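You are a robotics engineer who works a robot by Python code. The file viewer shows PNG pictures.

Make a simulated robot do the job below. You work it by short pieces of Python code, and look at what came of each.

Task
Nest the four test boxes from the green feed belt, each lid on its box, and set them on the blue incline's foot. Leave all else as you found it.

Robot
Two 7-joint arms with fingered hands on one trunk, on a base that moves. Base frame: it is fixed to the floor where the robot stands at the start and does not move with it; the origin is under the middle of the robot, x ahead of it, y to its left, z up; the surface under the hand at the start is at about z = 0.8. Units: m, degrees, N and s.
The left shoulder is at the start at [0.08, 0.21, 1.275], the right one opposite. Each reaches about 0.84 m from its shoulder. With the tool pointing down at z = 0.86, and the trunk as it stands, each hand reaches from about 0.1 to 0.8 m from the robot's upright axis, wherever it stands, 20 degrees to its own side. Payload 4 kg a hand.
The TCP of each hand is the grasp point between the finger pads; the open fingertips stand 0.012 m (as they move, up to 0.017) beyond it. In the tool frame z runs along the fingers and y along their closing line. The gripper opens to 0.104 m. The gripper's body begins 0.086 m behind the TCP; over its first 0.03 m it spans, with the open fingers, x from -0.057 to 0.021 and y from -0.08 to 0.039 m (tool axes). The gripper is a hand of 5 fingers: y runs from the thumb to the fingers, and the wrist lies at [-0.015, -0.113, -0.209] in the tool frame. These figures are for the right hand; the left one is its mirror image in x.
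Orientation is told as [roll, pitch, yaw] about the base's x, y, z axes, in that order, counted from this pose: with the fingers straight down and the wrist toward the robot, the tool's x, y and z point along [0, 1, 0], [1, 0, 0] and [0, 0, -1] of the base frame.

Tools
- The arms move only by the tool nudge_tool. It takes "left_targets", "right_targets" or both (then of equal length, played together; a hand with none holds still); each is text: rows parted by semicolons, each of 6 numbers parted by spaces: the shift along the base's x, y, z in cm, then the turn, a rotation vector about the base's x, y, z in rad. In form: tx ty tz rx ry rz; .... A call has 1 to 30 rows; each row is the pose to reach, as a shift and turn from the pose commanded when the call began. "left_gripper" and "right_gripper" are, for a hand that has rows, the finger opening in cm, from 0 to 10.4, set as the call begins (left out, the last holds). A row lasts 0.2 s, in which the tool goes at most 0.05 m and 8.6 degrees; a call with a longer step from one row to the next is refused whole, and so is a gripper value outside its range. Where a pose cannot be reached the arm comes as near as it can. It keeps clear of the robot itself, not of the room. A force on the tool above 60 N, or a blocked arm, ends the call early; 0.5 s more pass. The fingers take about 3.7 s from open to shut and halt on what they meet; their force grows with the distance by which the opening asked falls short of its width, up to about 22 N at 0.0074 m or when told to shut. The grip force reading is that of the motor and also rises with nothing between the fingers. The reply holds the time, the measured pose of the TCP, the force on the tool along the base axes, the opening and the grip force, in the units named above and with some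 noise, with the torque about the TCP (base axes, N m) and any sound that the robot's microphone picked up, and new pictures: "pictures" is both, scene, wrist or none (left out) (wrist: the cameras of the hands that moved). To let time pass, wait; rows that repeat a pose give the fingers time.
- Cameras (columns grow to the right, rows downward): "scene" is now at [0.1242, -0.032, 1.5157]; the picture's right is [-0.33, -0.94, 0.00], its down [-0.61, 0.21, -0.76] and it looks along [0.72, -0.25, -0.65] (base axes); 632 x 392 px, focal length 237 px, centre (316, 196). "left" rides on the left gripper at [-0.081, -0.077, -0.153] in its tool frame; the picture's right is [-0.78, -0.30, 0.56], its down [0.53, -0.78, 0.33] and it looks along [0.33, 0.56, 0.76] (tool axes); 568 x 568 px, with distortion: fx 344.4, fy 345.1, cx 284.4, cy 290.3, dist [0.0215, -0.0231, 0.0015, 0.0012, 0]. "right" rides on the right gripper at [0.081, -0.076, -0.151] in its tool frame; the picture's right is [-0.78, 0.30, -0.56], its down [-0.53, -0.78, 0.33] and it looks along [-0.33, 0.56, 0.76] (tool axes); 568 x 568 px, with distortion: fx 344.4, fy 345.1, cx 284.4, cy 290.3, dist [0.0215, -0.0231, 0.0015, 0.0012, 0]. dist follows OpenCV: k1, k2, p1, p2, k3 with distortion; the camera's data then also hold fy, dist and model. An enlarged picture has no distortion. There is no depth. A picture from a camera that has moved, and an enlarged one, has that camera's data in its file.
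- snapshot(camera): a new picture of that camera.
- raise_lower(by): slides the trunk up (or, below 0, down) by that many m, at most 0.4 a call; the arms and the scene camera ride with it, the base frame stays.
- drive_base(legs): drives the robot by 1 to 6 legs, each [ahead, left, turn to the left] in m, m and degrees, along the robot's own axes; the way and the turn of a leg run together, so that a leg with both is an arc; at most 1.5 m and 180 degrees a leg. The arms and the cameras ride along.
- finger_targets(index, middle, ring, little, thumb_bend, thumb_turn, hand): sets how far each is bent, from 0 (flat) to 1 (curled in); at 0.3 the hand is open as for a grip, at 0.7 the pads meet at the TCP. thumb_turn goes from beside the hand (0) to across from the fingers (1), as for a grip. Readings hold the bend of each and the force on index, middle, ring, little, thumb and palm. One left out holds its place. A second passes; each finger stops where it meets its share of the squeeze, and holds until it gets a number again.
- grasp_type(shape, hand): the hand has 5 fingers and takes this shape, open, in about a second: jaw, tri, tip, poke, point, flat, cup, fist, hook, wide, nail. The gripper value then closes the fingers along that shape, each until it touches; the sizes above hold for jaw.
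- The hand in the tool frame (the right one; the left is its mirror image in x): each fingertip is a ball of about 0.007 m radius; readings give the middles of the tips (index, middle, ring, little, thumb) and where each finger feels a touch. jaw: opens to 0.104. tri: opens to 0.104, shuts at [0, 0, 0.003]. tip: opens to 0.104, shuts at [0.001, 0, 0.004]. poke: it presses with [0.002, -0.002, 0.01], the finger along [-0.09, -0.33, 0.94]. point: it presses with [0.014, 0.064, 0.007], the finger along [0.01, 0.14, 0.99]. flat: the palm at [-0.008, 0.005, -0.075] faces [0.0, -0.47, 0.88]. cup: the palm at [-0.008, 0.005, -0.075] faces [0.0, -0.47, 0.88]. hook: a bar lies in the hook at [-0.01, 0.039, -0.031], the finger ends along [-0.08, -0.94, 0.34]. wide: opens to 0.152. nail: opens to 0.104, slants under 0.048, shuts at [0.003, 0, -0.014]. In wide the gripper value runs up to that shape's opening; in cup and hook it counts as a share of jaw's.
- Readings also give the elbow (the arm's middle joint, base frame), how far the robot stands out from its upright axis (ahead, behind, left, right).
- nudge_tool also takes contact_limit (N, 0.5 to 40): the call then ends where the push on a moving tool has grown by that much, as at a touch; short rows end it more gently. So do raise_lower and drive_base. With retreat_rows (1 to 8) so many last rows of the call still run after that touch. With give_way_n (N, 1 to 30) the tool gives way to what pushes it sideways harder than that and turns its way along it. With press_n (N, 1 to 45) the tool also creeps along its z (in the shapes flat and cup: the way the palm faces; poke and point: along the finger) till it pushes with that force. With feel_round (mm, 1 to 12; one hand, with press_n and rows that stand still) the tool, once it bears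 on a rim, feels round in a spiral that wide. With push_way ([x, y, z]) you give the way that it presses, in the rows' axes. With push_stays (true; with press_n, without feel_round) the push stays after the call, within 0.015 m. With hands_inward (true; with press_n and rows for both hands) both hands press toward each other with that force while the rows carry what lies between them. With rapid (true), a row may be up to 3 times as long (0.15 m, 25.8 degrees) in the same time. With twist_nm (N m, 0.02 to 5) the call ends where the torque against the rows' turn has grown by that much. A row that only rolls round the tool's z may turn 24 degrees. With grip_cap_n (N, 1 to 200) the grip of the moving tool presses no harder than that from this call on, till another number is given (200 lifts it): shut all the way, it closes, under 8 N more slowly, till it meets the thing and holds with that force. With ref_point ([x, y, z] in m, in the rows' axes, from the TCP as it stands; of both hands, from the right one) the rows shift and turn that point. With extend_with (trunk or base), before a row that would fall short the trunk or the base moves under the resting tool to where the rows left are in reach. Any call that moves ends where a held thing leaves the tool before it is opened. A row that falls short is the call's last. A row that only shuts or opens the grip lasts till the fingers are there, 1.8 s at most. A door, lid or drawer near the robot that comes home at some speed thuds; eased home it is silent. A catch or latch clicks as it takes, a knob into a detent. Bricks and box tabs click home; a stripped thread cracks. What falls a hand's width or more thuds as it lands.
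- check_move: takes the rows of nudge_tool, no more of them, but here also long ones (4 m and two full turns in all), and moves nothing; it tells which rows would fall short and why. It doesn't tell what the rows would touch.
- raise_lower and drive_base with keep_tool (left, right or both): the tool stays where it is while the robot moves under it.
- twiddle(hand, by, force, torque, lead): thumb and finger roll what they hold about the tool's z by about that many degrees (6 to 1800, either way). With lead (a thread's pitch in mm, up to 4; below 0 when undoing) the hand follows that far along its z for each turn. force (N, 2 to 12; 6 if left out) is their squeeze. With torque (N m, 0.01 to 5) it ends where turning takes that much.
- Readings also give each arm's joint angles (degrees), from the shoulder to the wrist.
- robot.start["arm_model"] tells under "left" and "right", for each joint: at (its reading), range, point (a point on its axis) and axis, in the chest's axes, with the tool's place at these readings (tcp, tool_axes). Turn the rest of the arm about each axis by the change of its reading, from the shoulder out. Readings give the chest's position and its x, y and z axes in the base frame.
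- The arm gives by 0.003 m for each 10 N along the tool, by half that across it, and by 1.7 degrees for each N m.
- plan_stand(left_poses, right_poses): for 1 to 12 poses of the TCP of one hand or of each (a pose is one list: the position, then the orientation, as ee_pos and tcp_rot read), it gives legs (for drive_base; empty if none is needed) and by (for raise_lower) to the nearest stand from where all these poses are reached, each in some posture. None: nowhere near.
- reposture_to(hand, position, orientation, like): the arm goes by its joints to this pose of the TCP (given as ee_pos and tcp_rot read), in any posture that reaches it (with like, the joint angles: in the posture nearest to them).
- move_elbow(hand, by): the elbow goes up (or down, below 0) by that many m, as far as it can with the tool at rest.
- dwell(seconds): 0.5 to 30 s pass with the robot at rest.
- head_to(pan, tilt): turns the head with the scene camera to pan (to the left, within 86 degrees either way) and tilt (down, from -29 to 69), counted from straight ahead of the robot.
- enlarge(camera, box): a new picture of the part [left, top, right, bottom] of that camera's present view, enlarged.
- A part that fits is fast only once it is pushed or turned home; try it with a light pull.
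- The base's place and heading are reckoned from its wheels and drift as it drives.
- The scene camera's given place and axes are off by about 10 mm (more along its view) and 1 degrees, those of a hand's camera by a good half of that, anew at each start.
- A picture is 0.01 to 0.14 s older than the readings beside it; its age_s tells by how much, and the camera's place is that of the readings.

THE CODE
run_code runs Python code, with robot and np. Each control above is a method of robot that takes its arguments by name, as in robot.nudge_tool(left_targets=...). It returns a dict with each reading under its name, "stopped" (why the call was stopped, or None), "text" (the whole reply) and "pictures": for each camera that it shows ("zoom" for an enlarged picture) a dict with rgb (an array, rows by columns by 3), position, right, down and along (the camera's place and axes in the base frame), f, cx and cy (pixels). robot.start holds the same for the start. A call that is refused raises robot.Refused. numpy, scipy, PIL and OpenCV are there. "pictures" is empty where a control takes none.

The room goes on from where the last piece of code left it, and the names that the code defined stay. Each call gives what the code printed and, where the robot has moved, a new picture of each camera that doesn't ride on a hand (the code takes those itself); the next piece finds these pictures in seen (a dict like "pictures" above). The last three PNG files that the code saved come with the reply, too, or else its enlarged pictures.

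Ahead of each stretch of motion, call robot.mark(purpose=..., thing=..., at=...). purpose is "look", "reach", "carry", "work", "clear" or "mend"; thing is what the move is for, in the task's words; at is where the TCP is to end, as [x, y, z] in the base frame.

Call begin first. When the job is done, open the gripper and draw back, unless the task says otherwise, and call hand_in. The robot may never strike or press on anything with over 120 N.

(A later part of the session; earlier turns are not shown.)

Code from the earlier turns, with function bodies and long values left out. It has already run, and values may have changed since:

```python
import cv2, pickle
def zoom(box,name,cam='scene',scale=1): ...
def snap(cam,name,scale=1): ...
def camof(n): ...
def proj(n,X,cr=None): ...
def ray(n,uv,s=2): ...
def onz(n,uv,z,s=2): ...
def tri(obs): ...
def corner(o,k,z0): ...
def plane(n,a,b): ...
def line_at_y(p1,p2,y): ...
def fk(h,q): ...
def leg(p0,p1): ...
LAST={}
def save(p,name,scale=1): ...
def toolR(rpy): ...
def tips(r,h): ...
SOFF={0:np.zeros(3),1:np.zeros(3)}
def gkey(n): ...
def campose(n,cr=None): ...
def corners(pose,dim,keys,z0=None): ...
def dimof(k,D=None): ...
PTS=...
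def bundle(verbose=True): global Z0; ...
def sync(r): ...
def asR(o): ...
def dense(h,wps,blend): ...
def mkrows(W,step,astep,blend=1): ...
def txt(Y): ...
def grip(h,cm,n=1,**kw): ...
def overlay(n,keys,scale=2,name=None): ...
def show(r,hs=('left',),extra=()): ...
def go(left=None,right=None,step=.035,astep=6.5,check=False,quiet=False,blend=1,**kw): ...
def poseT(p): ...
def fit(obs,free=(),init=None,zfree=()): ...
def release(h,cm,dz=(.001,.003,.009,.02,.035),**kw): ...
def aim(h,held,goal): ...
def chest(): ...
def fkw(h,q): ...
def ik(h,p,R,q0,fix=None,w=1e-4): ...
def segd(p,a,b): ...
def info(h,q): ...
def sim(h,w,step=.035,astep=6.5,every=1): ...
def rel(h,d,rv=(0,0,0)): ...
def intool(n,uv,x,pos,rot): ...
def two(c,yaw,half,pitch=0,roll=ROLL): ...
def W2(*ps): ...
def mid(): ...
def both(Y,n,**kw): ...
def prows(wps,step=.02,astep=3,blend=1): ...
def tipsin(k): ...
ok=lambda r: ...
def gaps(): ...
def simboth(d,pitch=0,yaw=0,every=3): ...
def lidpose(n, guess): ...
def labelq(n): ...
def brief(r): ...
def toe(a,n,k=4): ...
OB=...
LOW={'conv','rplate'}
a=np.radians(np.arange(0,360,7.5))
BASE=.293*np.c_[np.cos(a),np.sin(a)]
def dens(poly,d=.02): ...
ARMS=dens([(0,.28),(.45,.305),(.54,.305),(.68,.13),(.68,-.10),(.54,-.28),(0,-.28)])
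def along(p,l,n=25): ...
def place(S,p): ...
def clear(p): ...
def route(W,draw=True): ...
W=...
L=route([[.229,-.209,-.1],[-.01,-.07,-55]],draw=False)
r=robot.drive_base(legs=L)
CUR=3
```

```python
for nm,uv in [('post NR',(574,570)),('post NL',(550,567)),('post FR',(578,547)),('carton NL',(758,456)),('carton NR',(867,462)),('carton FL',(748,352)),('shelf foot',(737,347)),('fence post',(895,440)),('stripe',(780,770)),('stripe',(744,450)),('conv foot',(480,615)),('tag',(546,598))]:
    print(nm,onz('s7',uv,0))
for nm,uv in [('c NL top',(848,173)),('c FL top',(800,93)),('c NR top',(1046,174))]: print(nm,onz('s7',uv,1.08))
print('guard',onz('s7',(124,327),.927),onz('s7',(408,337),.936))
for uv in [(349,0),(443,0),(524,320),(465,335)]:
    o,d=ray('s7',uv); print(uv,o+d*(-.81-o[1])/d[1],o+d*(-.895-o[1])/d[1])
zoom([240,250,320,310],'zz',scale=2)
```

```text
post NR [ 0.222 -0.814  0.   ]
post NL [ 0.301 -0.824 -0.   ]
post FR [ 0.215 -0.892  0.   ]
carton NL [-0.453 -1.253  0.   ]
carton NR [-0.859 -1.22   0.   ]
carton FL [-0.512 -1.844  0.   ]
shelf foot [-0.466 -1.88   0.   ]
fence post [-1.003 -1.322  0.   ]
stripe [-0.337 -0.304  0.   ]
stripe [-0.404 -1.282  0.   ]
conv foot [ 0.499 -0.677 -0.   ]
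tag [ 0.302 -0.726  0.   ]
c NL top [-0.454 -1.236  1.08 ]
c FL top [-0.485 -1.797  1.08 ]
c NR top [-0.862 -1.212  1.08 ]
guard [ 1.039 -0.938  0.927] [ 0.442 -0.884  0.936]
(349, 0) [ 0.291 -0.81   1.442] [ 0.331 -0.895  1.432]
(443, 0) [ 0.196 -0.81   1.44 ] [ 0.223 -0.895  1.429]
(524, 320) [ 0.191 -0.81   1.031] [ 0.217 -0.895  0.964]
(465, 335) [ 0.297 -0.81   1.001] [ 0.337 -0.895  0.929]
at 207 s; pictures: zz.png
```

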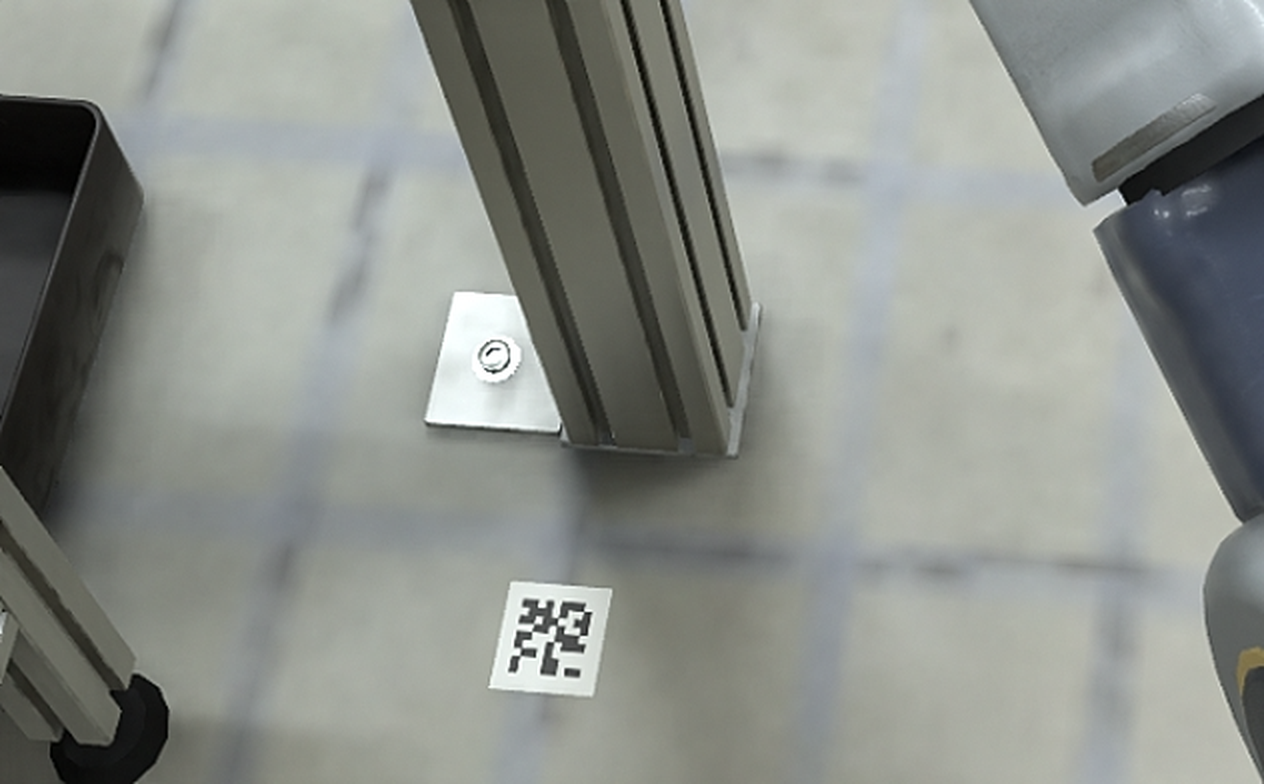

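```python
OB['rpost']=[(.222,-.812),(.302,-.82),(.295,-.90),(.215,-.893)]
OB['rplate']=[(.22,-.89),(.295,-.9),(.29,-.975),(.215,-.97)]
OB['cartons']=[(-.45,-1.236),(-.48,-1.82),(-.9,-1.8),(-.86,-1.21)]
OB['shelf']=[(-.46,-1.87),(-.54,-2.93),(-.99,-2.9),(-.92,-1.86)]
OB['unseen']=[(-.44,.4),(-.53,-.95),(-.9,-.95),(-.9,.4)]; LOW.add('unseen')
OB['conv']=[(.42,-.89),(1.60,-1.0),(1.7,1.),(.58,1.)]
for uv in [(850,780),(830,700),(860,520),(770,560),(770,665)]: print(uv,onz('s7',uv,0))
p0=LAST['robot x, y, heading']
L=route([p0,[-.12,-.10,-95],[-.175,-.62,-84],[-.11,-1.08,-62],[.30,-1.55,-10]])
```

```text
(850, 780) [-0.505 -0.284  0.   ]
(830, 700) [-0.504 -0.452  0.   ]
(860, 520) [-0.756 -0.981  0.   ]
(770, 560) [-0.418 -0.842  0.   ]
(770, 665) [-0.358 -0.537  0.   ]
[0.0043, -0.1139, -39.9] {'lpostb': 0.083, 'lposta': 0.11, 'rposta': 0.083, 'unseenb': 0.06}
[0.5203, -0.0596, 11.0] {'rpostb': 0.148, 'rposta': 0.058, 'rplateb': 0.186, 'cartonsa': 0.073, 'unseenb': 0.035}
[0.4617, -0.0728, 22.0] {'rpostb': 0.072, 'rposta': 0.059, 'rplateb': 0.051, 'cartonsb': 0.083, 'cartonsa': 0.067, 'unseenb': 0.041}
[0.6293, -0.1441, 52.0] {'rpostb': 0.095, 'rposta': 0.109, 'rplateb': 0.055, 'cartonsb': 0.079, 'cartonsa': 0.114, 'unseenb': 0.17}
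at 207 s; pictures: plan.png
```

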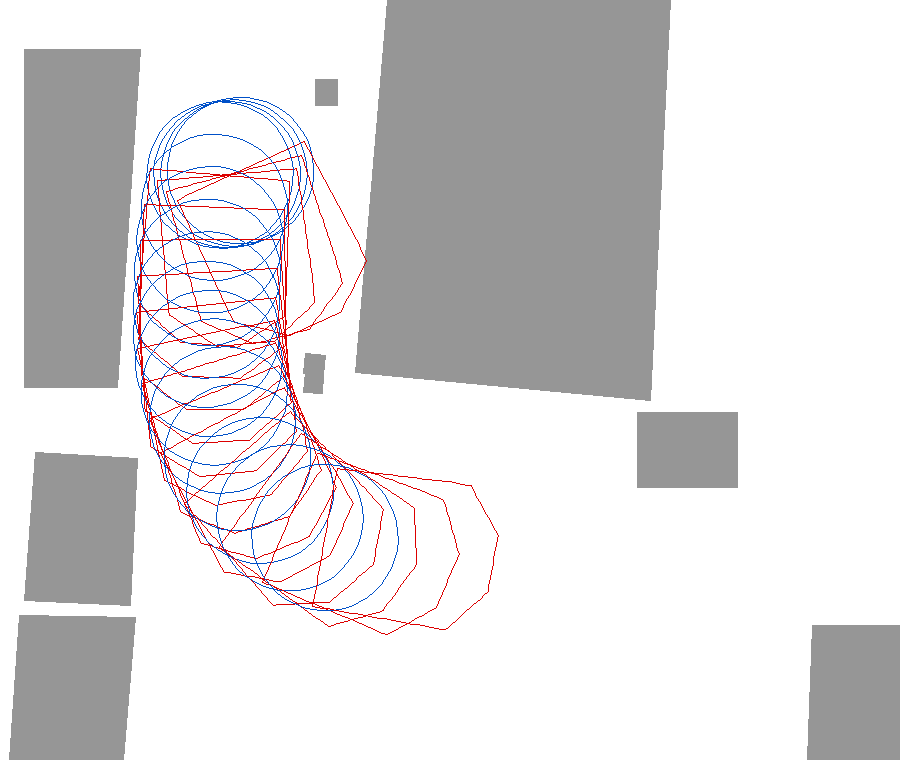

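```python
def drive(L,name):
    global CUR
    r=robot.drive_base(legs=L,contact_limit=15) if False else robot.drive_base(legs=L)
    CUR+=1; SOFF[CUR]=np.zeros(3); sync(r); brief(r); print(r.get('stands out'),{k:v for k,v in r.items() if k not in robot.start and not k.startswith(('left','right'))}); save(r['pictures']['scene'],'s'+name,2)
    snap('left','l_'+name,1)
    try: print(labelq('l_'+name))
    except Exception as e: print(e)
    return r
r=drive(L[:1],'8')
```

```text
t 218.4 None [-0.1164, -0.1046, -97.2]
  left [20.0, -2.0, -1.8] ff 13.0 6.9 bend [0.36, 0.38, 1.0] tips [0.0, 0.0517, 0.0037] [0.0056, -0.0541, 0.0009] touch [[-0.0045, 0.0564, 0.0102], [0.0017, -0.0608, 0.008]]
  right [-20.2, 2.4, -1.0] ff 12.9 7.2 bend [0.35, 0.38, 1.0] tips [-0.0007, 0.0511, 0.0036] [-0.0056, -0.0557, 0.0015] touch [[0.0037, 0.0559, 0.0097], [-0.002, -0.0614, 0.0082]]
[0.662, 0.27, 0.299, 0.278] {}
('label', 458.0, 301.5, 104.4, 'corners', array([245, 222], dtype=int32), array([334, 541], dtype=int32), array([524, 176], dtype=int32))
at 219 s; pictures: scene, s8.png, l_8.png
```

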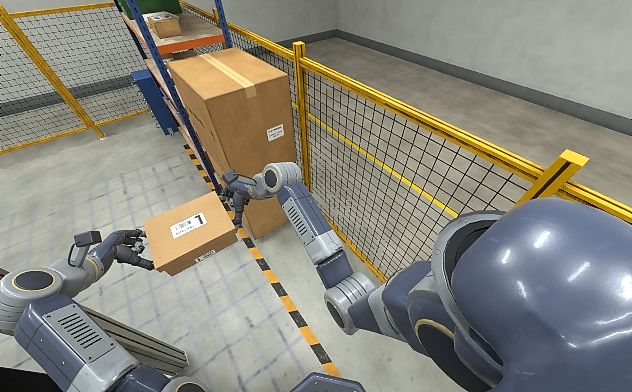

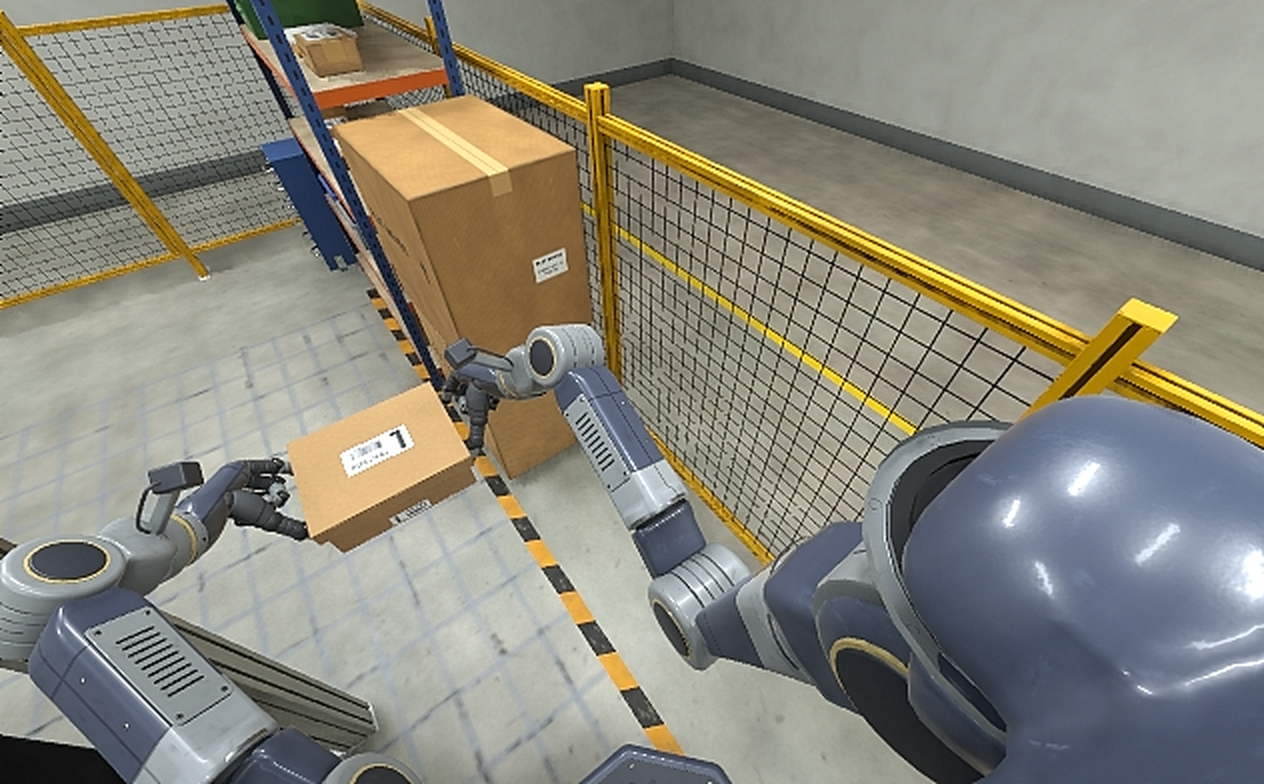

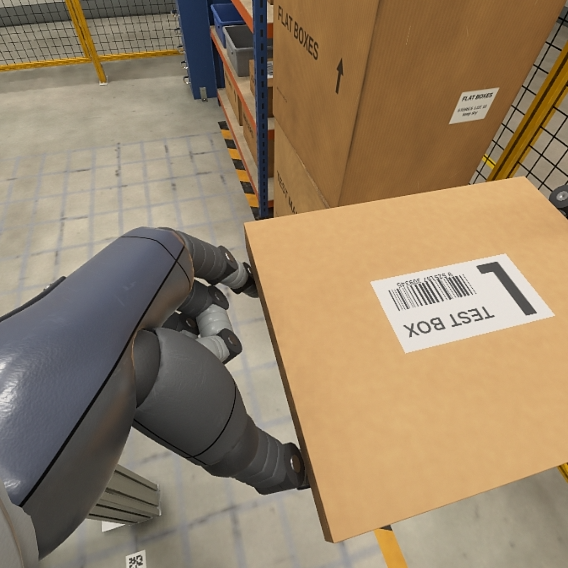

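```python
print('post NR',onz('s8',(377,731),0),'FR',onz('s8',(372,705),0),'carton',onz('s8',(511,479),0),onz('s8',(410,199),1.08),onz('s8',(332,125),1.08),'shelf foot',onz('s8',(440,392),0))
print('post by left cam',onz('l_8',(160,515),0,1),onz('l_8',(159,485),0,1),'tag',onz('l_8',(135,562),0,1))
print(tri([('s8',(410,199),2),('s7',(848,173),2),('s5b',(1028,354),2)]))
```

```text
post NR [ 0.211 -0.819  0.   ] FR [ 0.199 -0.886  0.   ] carton [-0.47  -1.249  0.   ] [-0.476 -1.23   1.08 ] [-0.51  -1.807  1.08 ] shelf foot [-0.477 -1.847  0.   ]
post by left cam [ 0.209 -0.819  0.   ] [ 0.199 -0.894  0.   ] tag [ 0.29  -0.738  0.   ]
(array([-0.501, -1.333,  1.038]), [array([-1.8, -0.7]), array([2. , 0.2]), array([-1.1,  0.9])])
at 219 s; pictures: none, as the robot has not moved
```

```python
from scipy.optimize import minimize
OB['rpost']=[(.21,-.817),(.29,-.827),(.28,-.907),(.20,-.897)]
OB['rplate']=[(.205,-.895),(.28,-.905),(.27,-.98),(.197,-.972)]
OB['cartons']=[(-.47,-1.23),(-.505,-1.82),(-.93,-1.8),(-.88,-1.20)]
OB['shelf']=[(-.477,-1.85),(-.58,-2.93),(-1.02,-2.9),(-.94,-1.84)]
OB['unseen']=[(-.50,.4),(-.66,-.95),(-.9,-.95),(-.9,.4)]
ARMP=np.array([(0,.28),(.45,.305),(.54,.305),(.68,.13),(.68,-.10),(.54,-.28),(0,-.28)],np.float32)*1000
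def fastclear(p):
    h=np.radians(p[2]); Rm=np.array([[np.cos(h),-np.sin(h)],[np.sin(h),np.cos(h)]]); o=[]
    for k in('rpost','rplate','cartons'):
        V=(PTS[k]-p[:2])@Rm; o.append(np.linalg.norm(V,axis=1).min()-.293+(.03 if k=='rplate' else .01))
        if k!='rplate': o.append(min(-cv2.pointPolygonTest(ARMP,(float(x*1000),float(y*1000)),True) for x,y in V)/1000)
    return o
PTS={'rpost':np.array(OB['rpost']),'rplate':np.array(OB['rplate']),'cartons':np.linspace(OB['cartons'][0],OB['cartons'][1],20)}
p0=LAST['robot x, y, heading']; pE=[.35,-1.58,-8]
def mk(x): return [p0,[x[0],-.55,x[1]*100],[x[2],-1.08,x[3]*100],pE]
def cost(x):
    W=mk(x); c=np.array([fastclear(q) for a,b in zip(W,W[1:]) for q in along(a,leg(a,b),14)]); return np.log(np.exp(-c/.01).sum())
s=minimize(cost,[-.19,-.86,-.12,-.62],method='Nelder-Mead',options=dict(maxfev=300)); W=mk(s.x); print(W); L=route(W)
```

```text
[[-0.1164, -0.1046, -97.2], [np.float64(-0.42887794365988974), -0.55, np.float64(-61.12910252619255)], [np.float64(-0.1288223900758836), -1.08, np.float64(-64.95208183779498)], [0.35, -1.58, -8]]
[0.385, -0.3972, 36.07] {'rposta': 0.103, 'cartonsa': 0.092, 'unseenb': -0.11}
[0.6085, 0.0272, -3.82] {'rpostb': 0.085, 'rposta': 0.08, 'rplateb': 0.05, 'cartonsb': 0.08, 'cartonsa': 0.083, 'unseenb': -0.087}
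[0.7112, -0.1224, 56.95] {'rpostb': 0.095, 'rposta': 0.116, 'rplateb': 0.056, 'cartonsb': 0.079, 'cartonsa': 0.11}
at 219 s; pictures: plan.png
```

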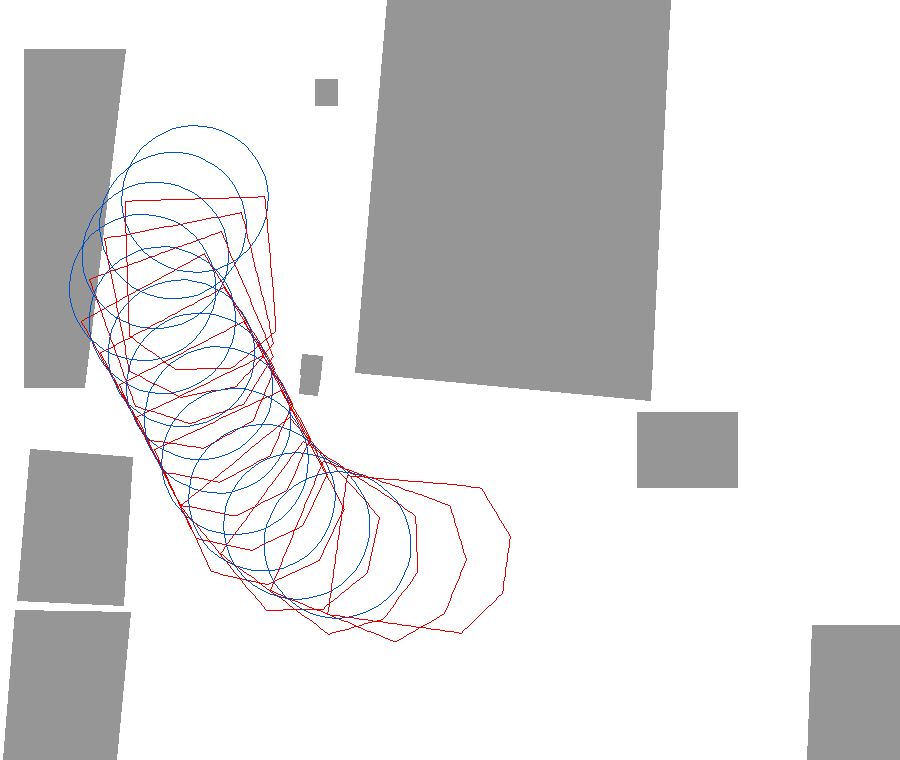

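```python
L=route([p0,[-.27,-.60,-75],[-.13,-1.08,-62],pE],draw=False)
robot.head_to(pan=0,tilt=47)
r=drive(L[:1],'9')
```

```text
[0.4868, -0.1881, 22.2] {'rposta': 0.069, 'cartonsa': 0.078, 'unseenb': 0.053}
[0.499, -0.0458, 13.0] {'rpostb': 0.082, 'rposta': 0.071, 'rplateb': 0.053, 'cartonsb': 0.081, 'cartonsa': 0.081, 'unseenb': 0.062}
[0.7058, -0.1394, 54.0] {'rpostb': 0.097, 'rposta': 0.111, 'rplateb': 0.055, 'cartonsb': 0.077, 'cartonsa': 0.117}
t 231.4 None [-0.2708, -0.5993, -74.5]
  left [18.7, 5.7, -1.8] ff 13.1 7.0 bend [0.36, 0.38, 1.0] tips [0.0, 0.0517, 0.0037] [0.0056, -0.0541, 0.0009] touch [[-0.0034, 0.0557, 0.0102], [0.0024, -0.0604, 0.0088]]
  right [-19.0, -4.5, -0.7] ff 12.9 7.1 bend [0.35, 0.38, 1.0] tips [-0.0007, 0.0511, 0.0036] [-0.0056, -0.0557, 0.0012] touch [[0.004, 0.0559, 0.0108], [-0.0021, -0.062, 0.0077]]
[0.663, 0.27, 0.3, 0.277] {}
('label', 458.1, 301.5, 104.5, 'corners', array([245, 222], dtype=int32), array([334, 541], dtype=int32), array([524, 176], dtype=int32))
at 232 s; pictures: scene, s9.png, l_9.png
```

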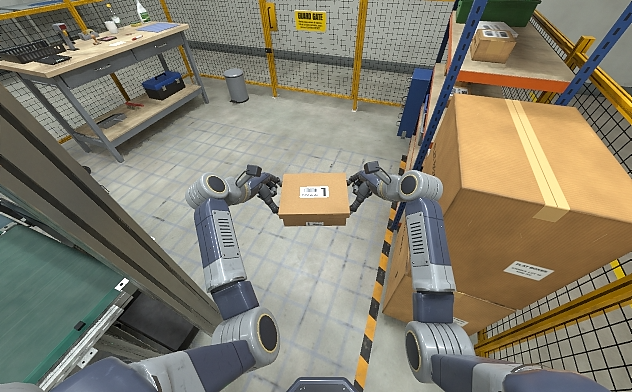

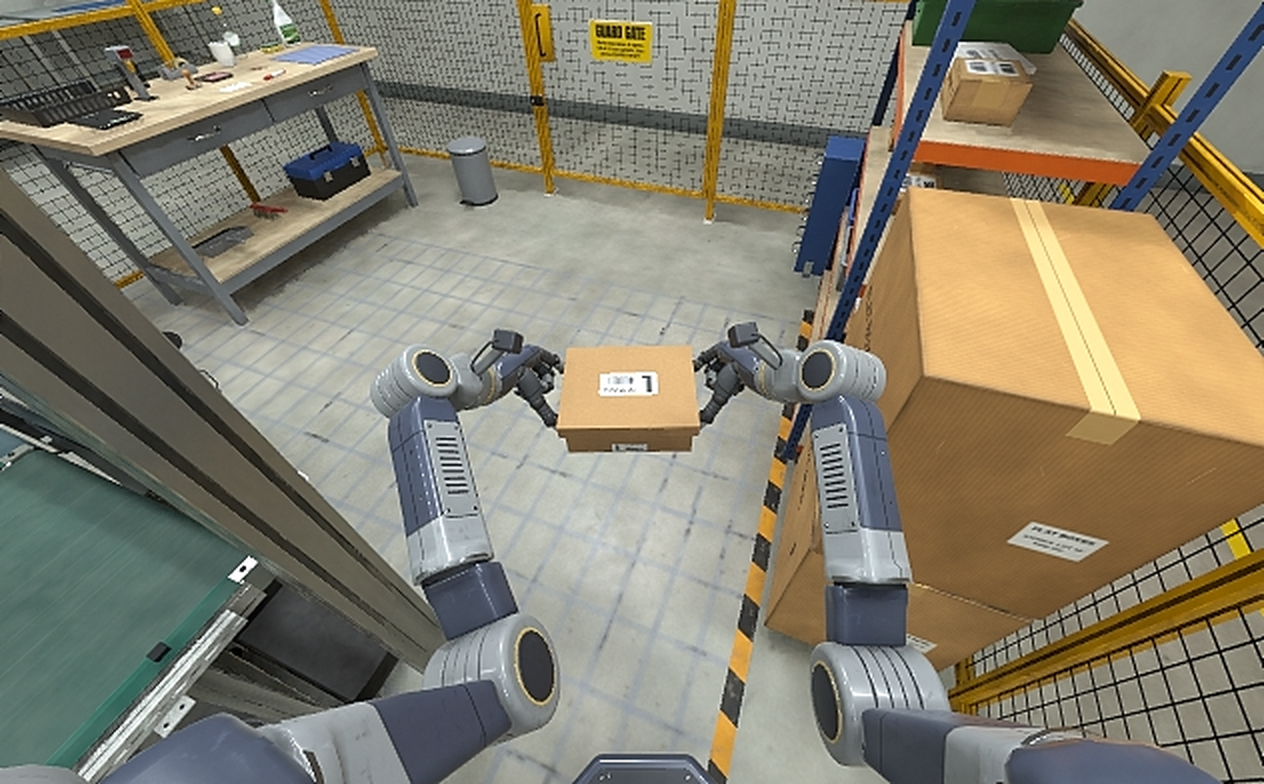

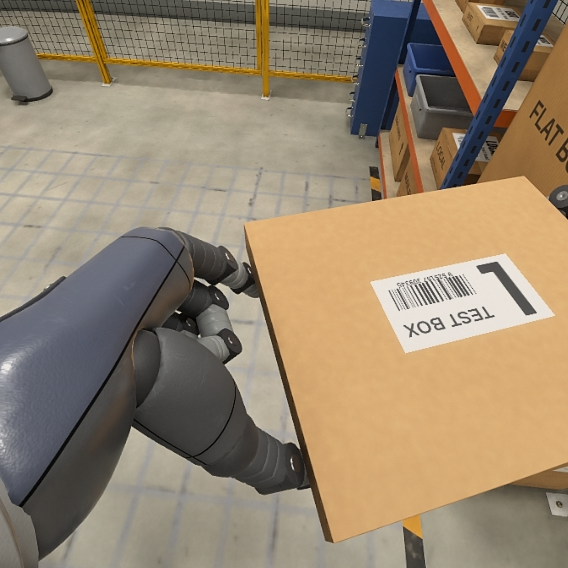

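```python
c=onz('s9',(924,378),1.08); print(c,onz('s9',(766,625),0),onz('s9',(910,190),1.08))
assert np.linalg.norm(c[:2]-[-.476,-1.23])<.025
p0=LAST['robot x, y, heading']
L=route([p0,[-.125,-1.08,-62],[.30,-1.56,-15],[.70,-1.72,30]],draw=False)
r=drive(L,'10')
```

```text
[-0.472 -1.229  1.08 ] [-0.47  -1.254  0.   ] [-0.511 -1.788  1.08 ]
[0.5015, -0.0428, 12.5] {'rpostb': 0.078, 'rposta': 0.068, 'rplateb': 0.048, 'cartonsb': 0.085, 'cartonsa': 0.085, 'unseenb': 0.062}
[0.6495, -0.1143, 47.0] {'rpostb': 0.091, 'rposta': 0.105, 'rplateb': 0.05, 'cartonsb': 0.083, 'cartonsa': 0.12}
[0.3855, -0.2164, 45.0] {}
t 286.6 None [0.6879, -1.7264, 30.5]
  left [-10.6, 17.3, -2.0] ff 13.1 7.0 bend [0.36, 0.38, 1.0] tips [0.0, 0.0517, 0.0037] [0.0056, -0.0541, 0.0009] touch [[-0.0044, 0.0565, 0.01], [0.0022, -0.0616, 0.0082]]
  right [9.4, -17.3, -1.6] ff 12.9 7.3 bend [0.35, 0.38, 1.0] tips [-0.0007, 0.0511, 0.0036] [-0.0063, -0.0556, 0.0012] touch [[0.0041, 0.056, 0.0106], [-0.0018, -0.0624, 0.0088]]
[0.662, 0.27, 0.3, 0.277] {}
('label', 472.3, 305.2, 107.4, 'corners', array([255, 223], dtype=int32), array([348, 551], dtype=int32), array([539, 175], dtype=int32))
at 287 s; pictures: scene, s10.png, l_10.png
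```

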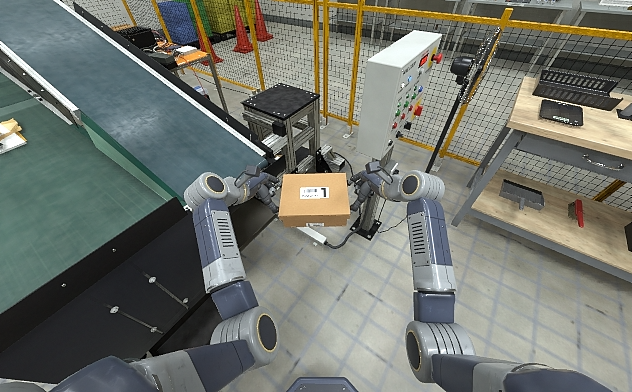

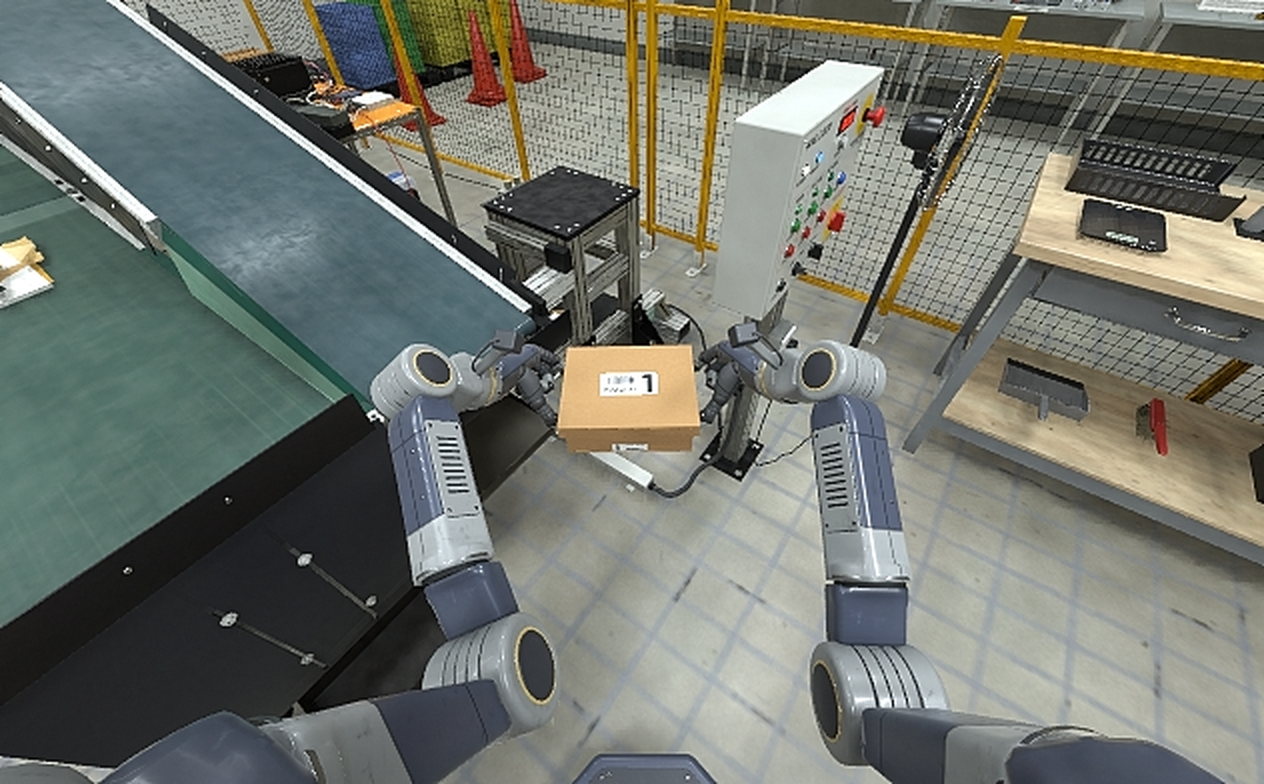

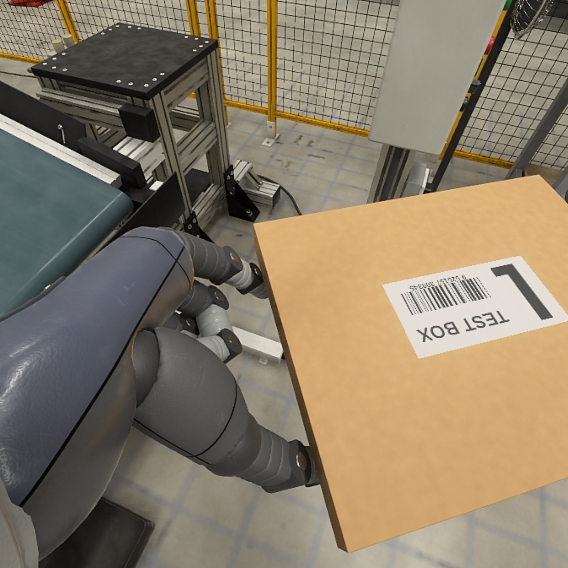

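```python
zoom([255,155,375,250],'z10',scale=2)
snap('right','r_10',2)
print(LAST['left_ee_pos'],LAST['right_ee_pos'],LAST['left_tcp_rot'],LAST['right_tcp_rot'])
```

```text
[1.1479, -1.3274, 1.0011] [1.2426, -1.4878, 1.003] [-37.2, -0.2, 33.6] [37.5, 0.3, 28.1]
at 290 s; pictures: z10.png, r_10.png
```

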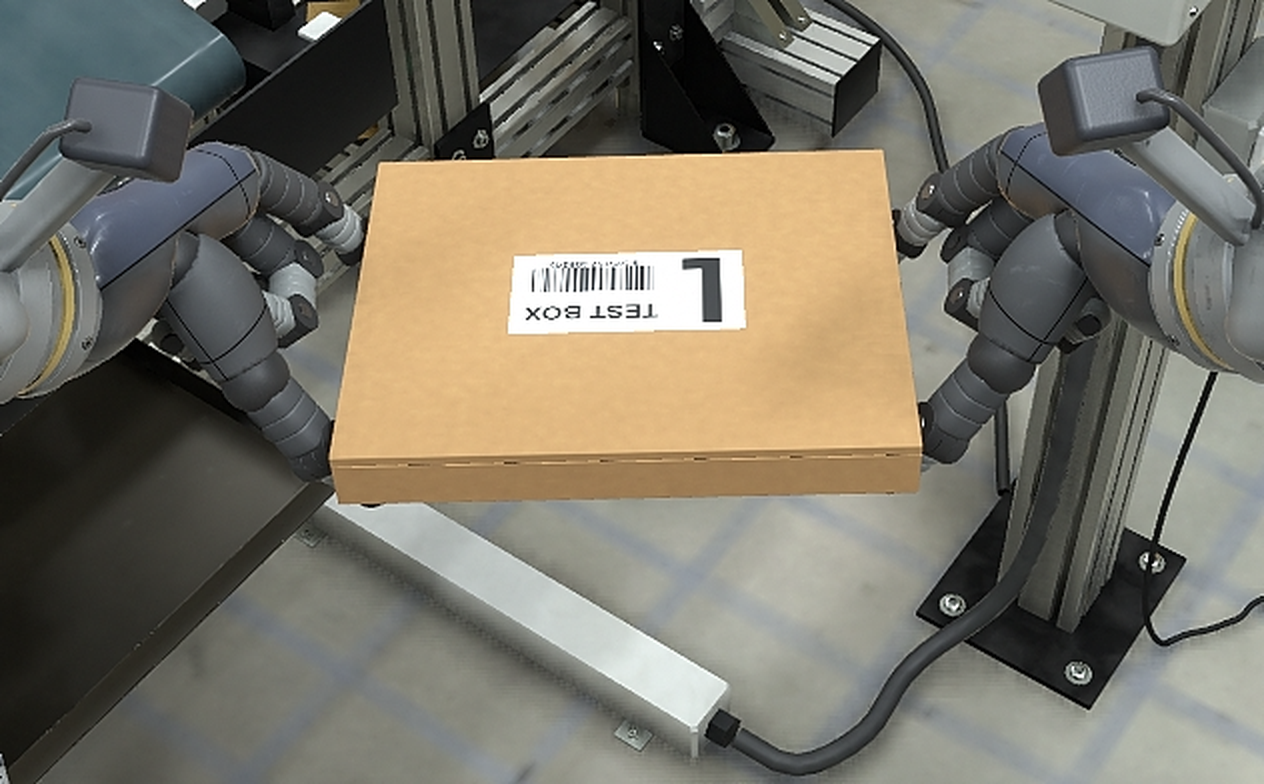

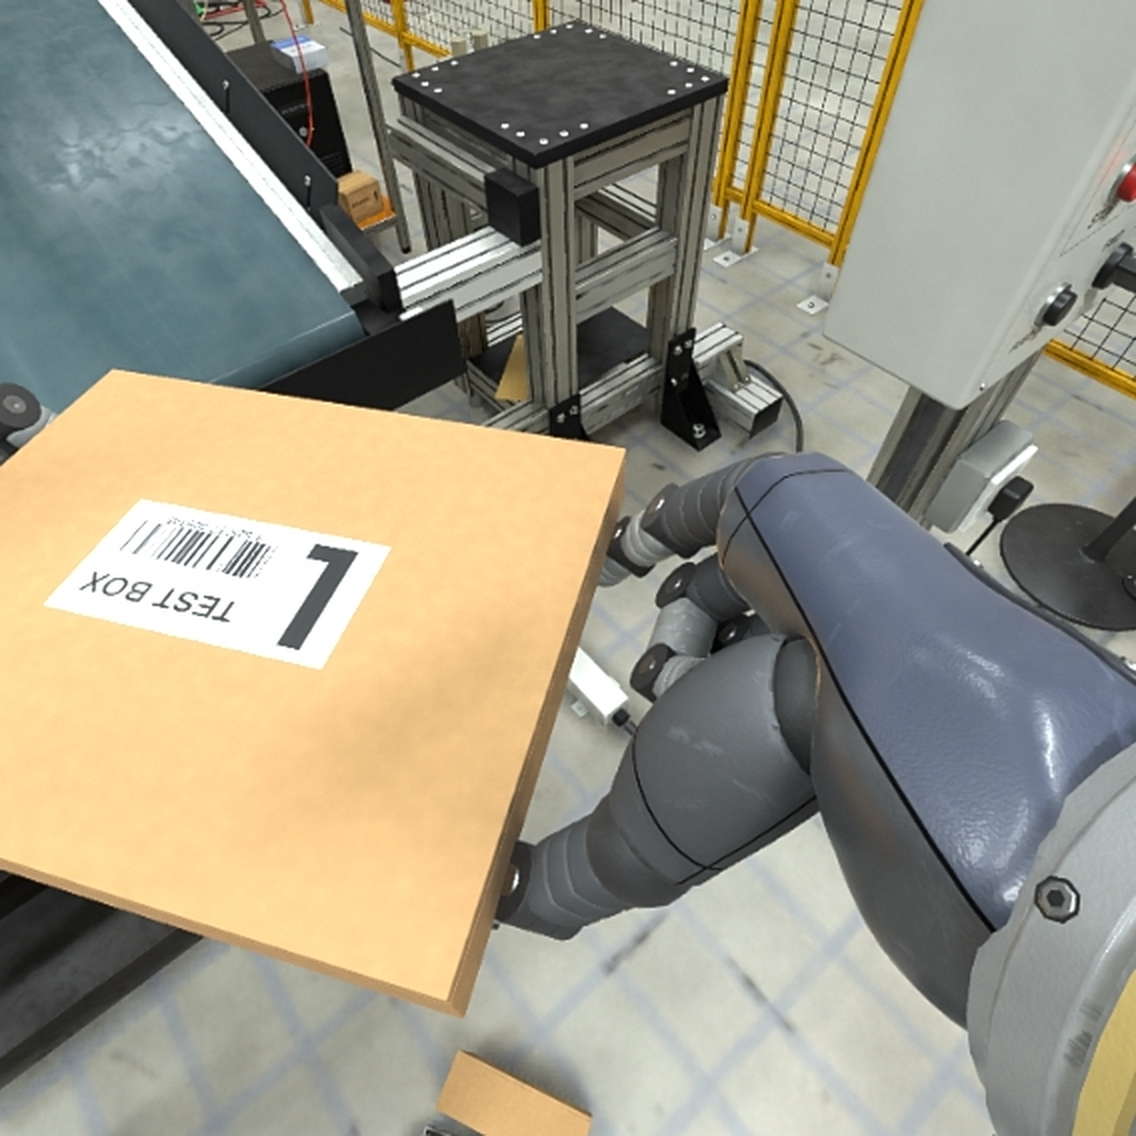

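```python
r=robot.dwell(seconds=.5); print(r['text']); sync(r); LAST.update({k:v for k,v in r.items() if k!='pictures'})
snap('scene','s11',2); snap('left','l_11',2); snap('right','r_11',2)
```

```text
clock: 292.5
left_ee_pos: [1.1452, -1.3282, 1.0023]
left_tcp_rot: [-37.4, -0.1, 33.5]
left_ft_force: [-2.2, 1.8, -0.3]
left_mean force: [-1.81, 2.06, -0.17]
left_wrist_torque: [-0.06, -0.05, -0.15]
left_finger_gap: 0.092
left_finger_force: 0.1
left_shape: tip
left_bend: [0.3, 0.93, 0.95, 0.96, 0.38, 0.98]
left_finger forces: [0.1, 0.1, 0.1, 0.0, 2.2, 0.0]
left_fingertips: [[0.0, 0.0583, 0.0023], [0.0078, -0.0027, -0.0468], [0.025, -0.0069, -0.0561], [0.0354, -0.0075, -0.0624], [-0.0012, -0.0557, 0.0011]]
left_touch: [-, -, -, -, [-0.0078, -0.0566, -0.0158]]
left_joint angles: [-24.1, 35.4, 43.4, 82.8, 17.2, -79.0, -3.5]
left_elbow: [0.8109, -1.5036, 1.0497]
right_ee_pos: [1.2427, -1.4882, 1.0034]
right_tcp_rot: [37.7, 0.3, 28.2]
right_ft_force: [2.6, -2.9, 0.3]
right_mean force: [1.43, -2.21, -0.44]
right_wrist_torque: [0.04, 0.0, 0.03]
right_finger_gap: 0.0862
right_finger_force: 0.2
right_shape: tip
right_bend: [0.37, 0.93, 0.95, 0.96, 0.38, 0.98]
right_finger forces: [0.8, 0.1, 0.0, 0.0, 1.7, 0.0]
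right_fingertips: [[0.0001, 0.048, 0.0047], [-0.0082, -0.0038, -0.0472], [-0.0248, -0.0073, -0.0564], [-0.0363, -0.0079, -0.062], [0.0024, -0.0552, 0.0021]]
right_touch: [[0.0079, 0.0476, -0.0072], -, -, -, [0.009, -0.0544, -0.0159]]
right_joint angles: [-2.2, 29.6, 3.6, 82.8, 28.3, -71.3, 15.1]
right_elbow: [0.9687, -1.793, 1.0306]
trunk travel left (down, up): [-0.676, 0.164]
robot x, y, heading: [0.6879, -1.7264, 30.5]
stands out: [0.669, 0.27, 0.302, 0.277]
chest position: [0.6883, -1.727, 1.3003]
chest axes: [[0.8585, 0.5127, -0.0029], [-0.5127, 0.8586, 0.0001], [0.0025, 0.0014, 1.0]]
head pan, tilt: [-0.1, 46.9]
at 294 s; pictures: scene, s11.png, l_11.png, r_11.png
```

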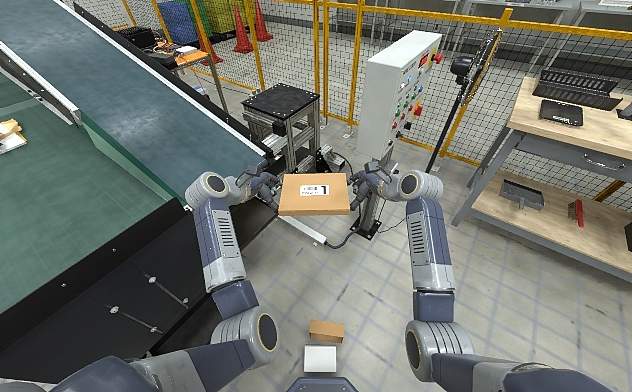

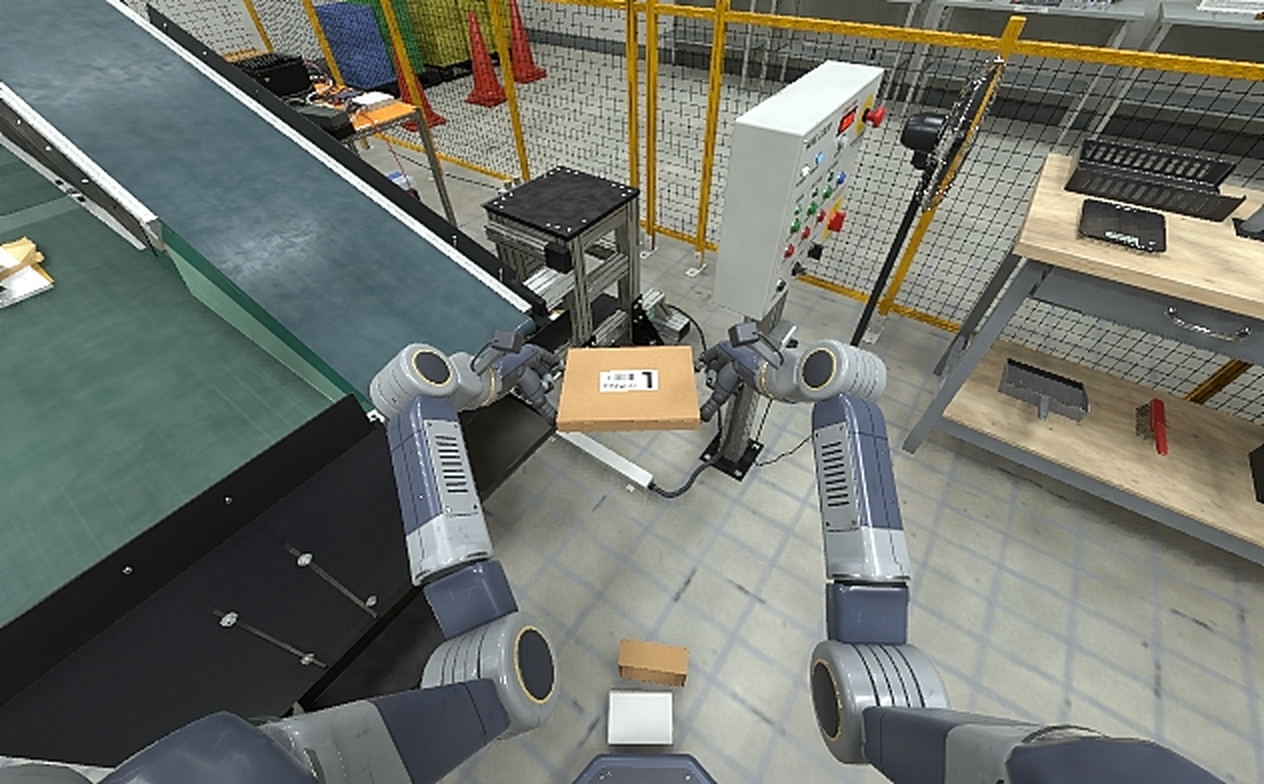

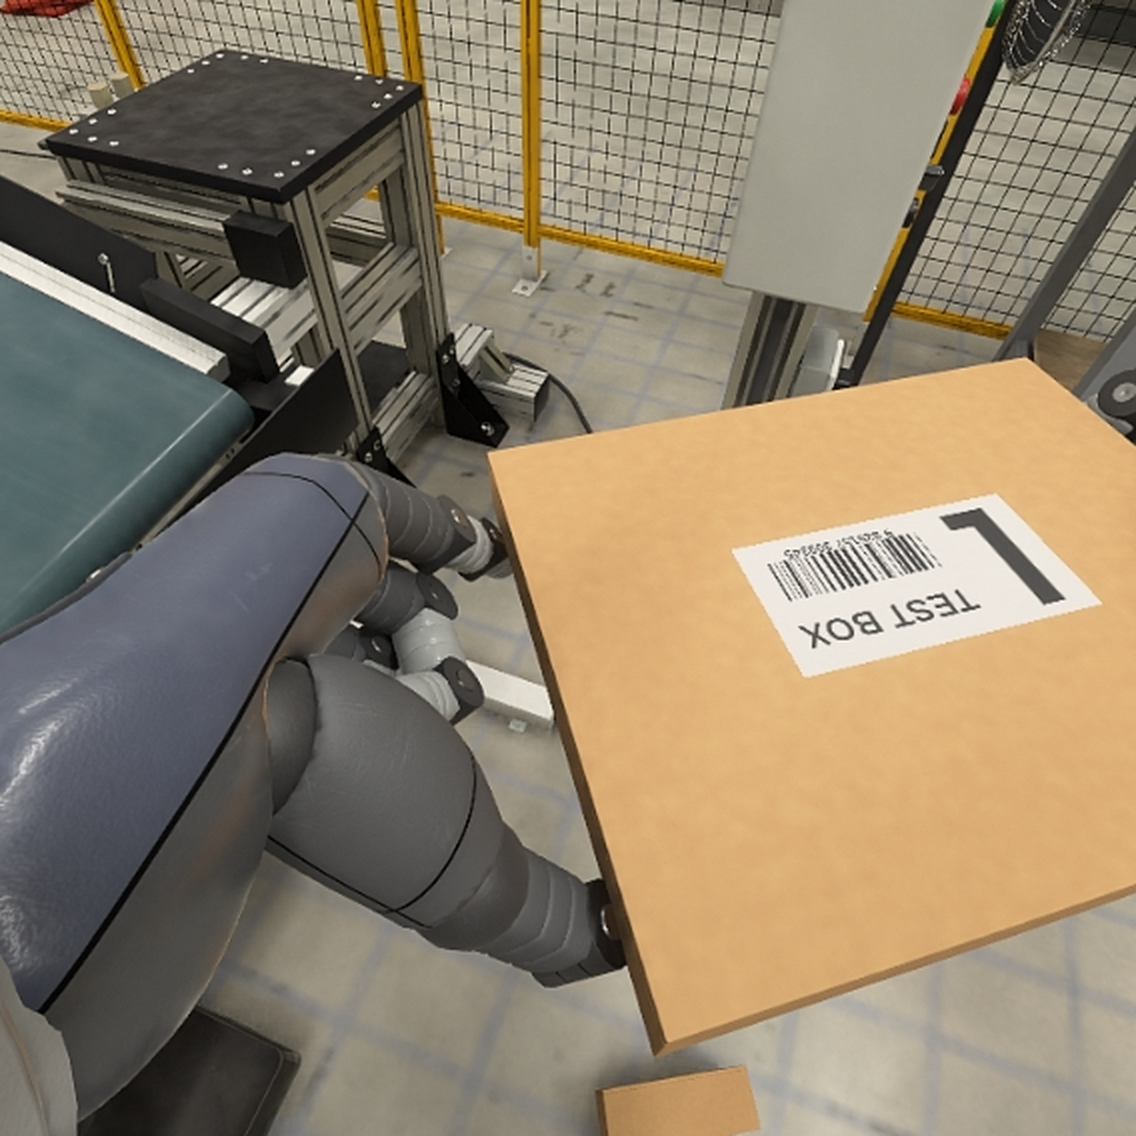

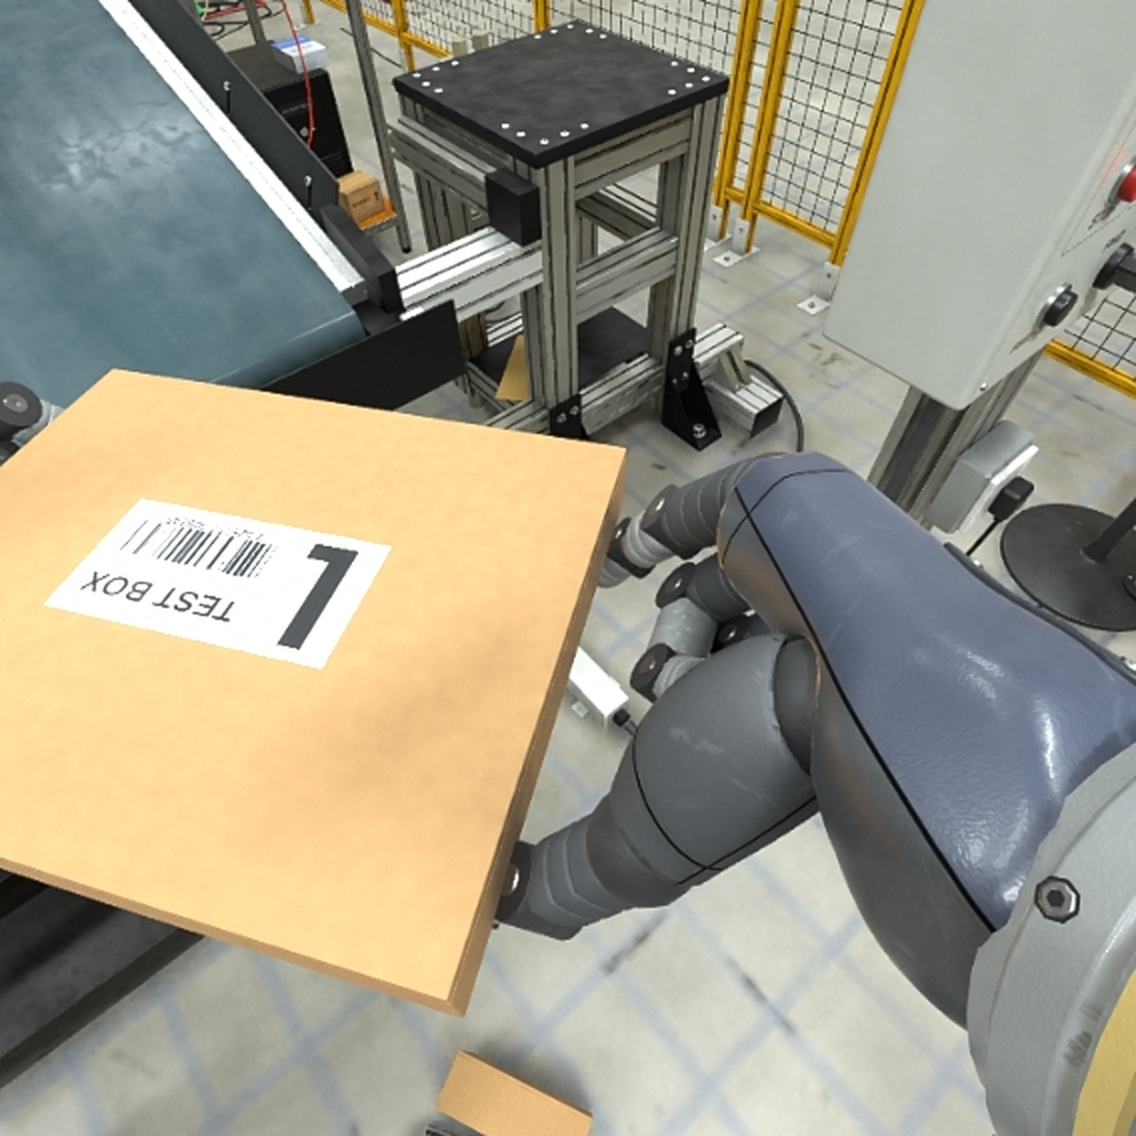

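```python
zoom([272,312,378,382],'z11',scale=2)
zoom([220,220,430,392],'z12',scale=2)
```

```text
at 296 s; pictures: z11.png, z12.png
```

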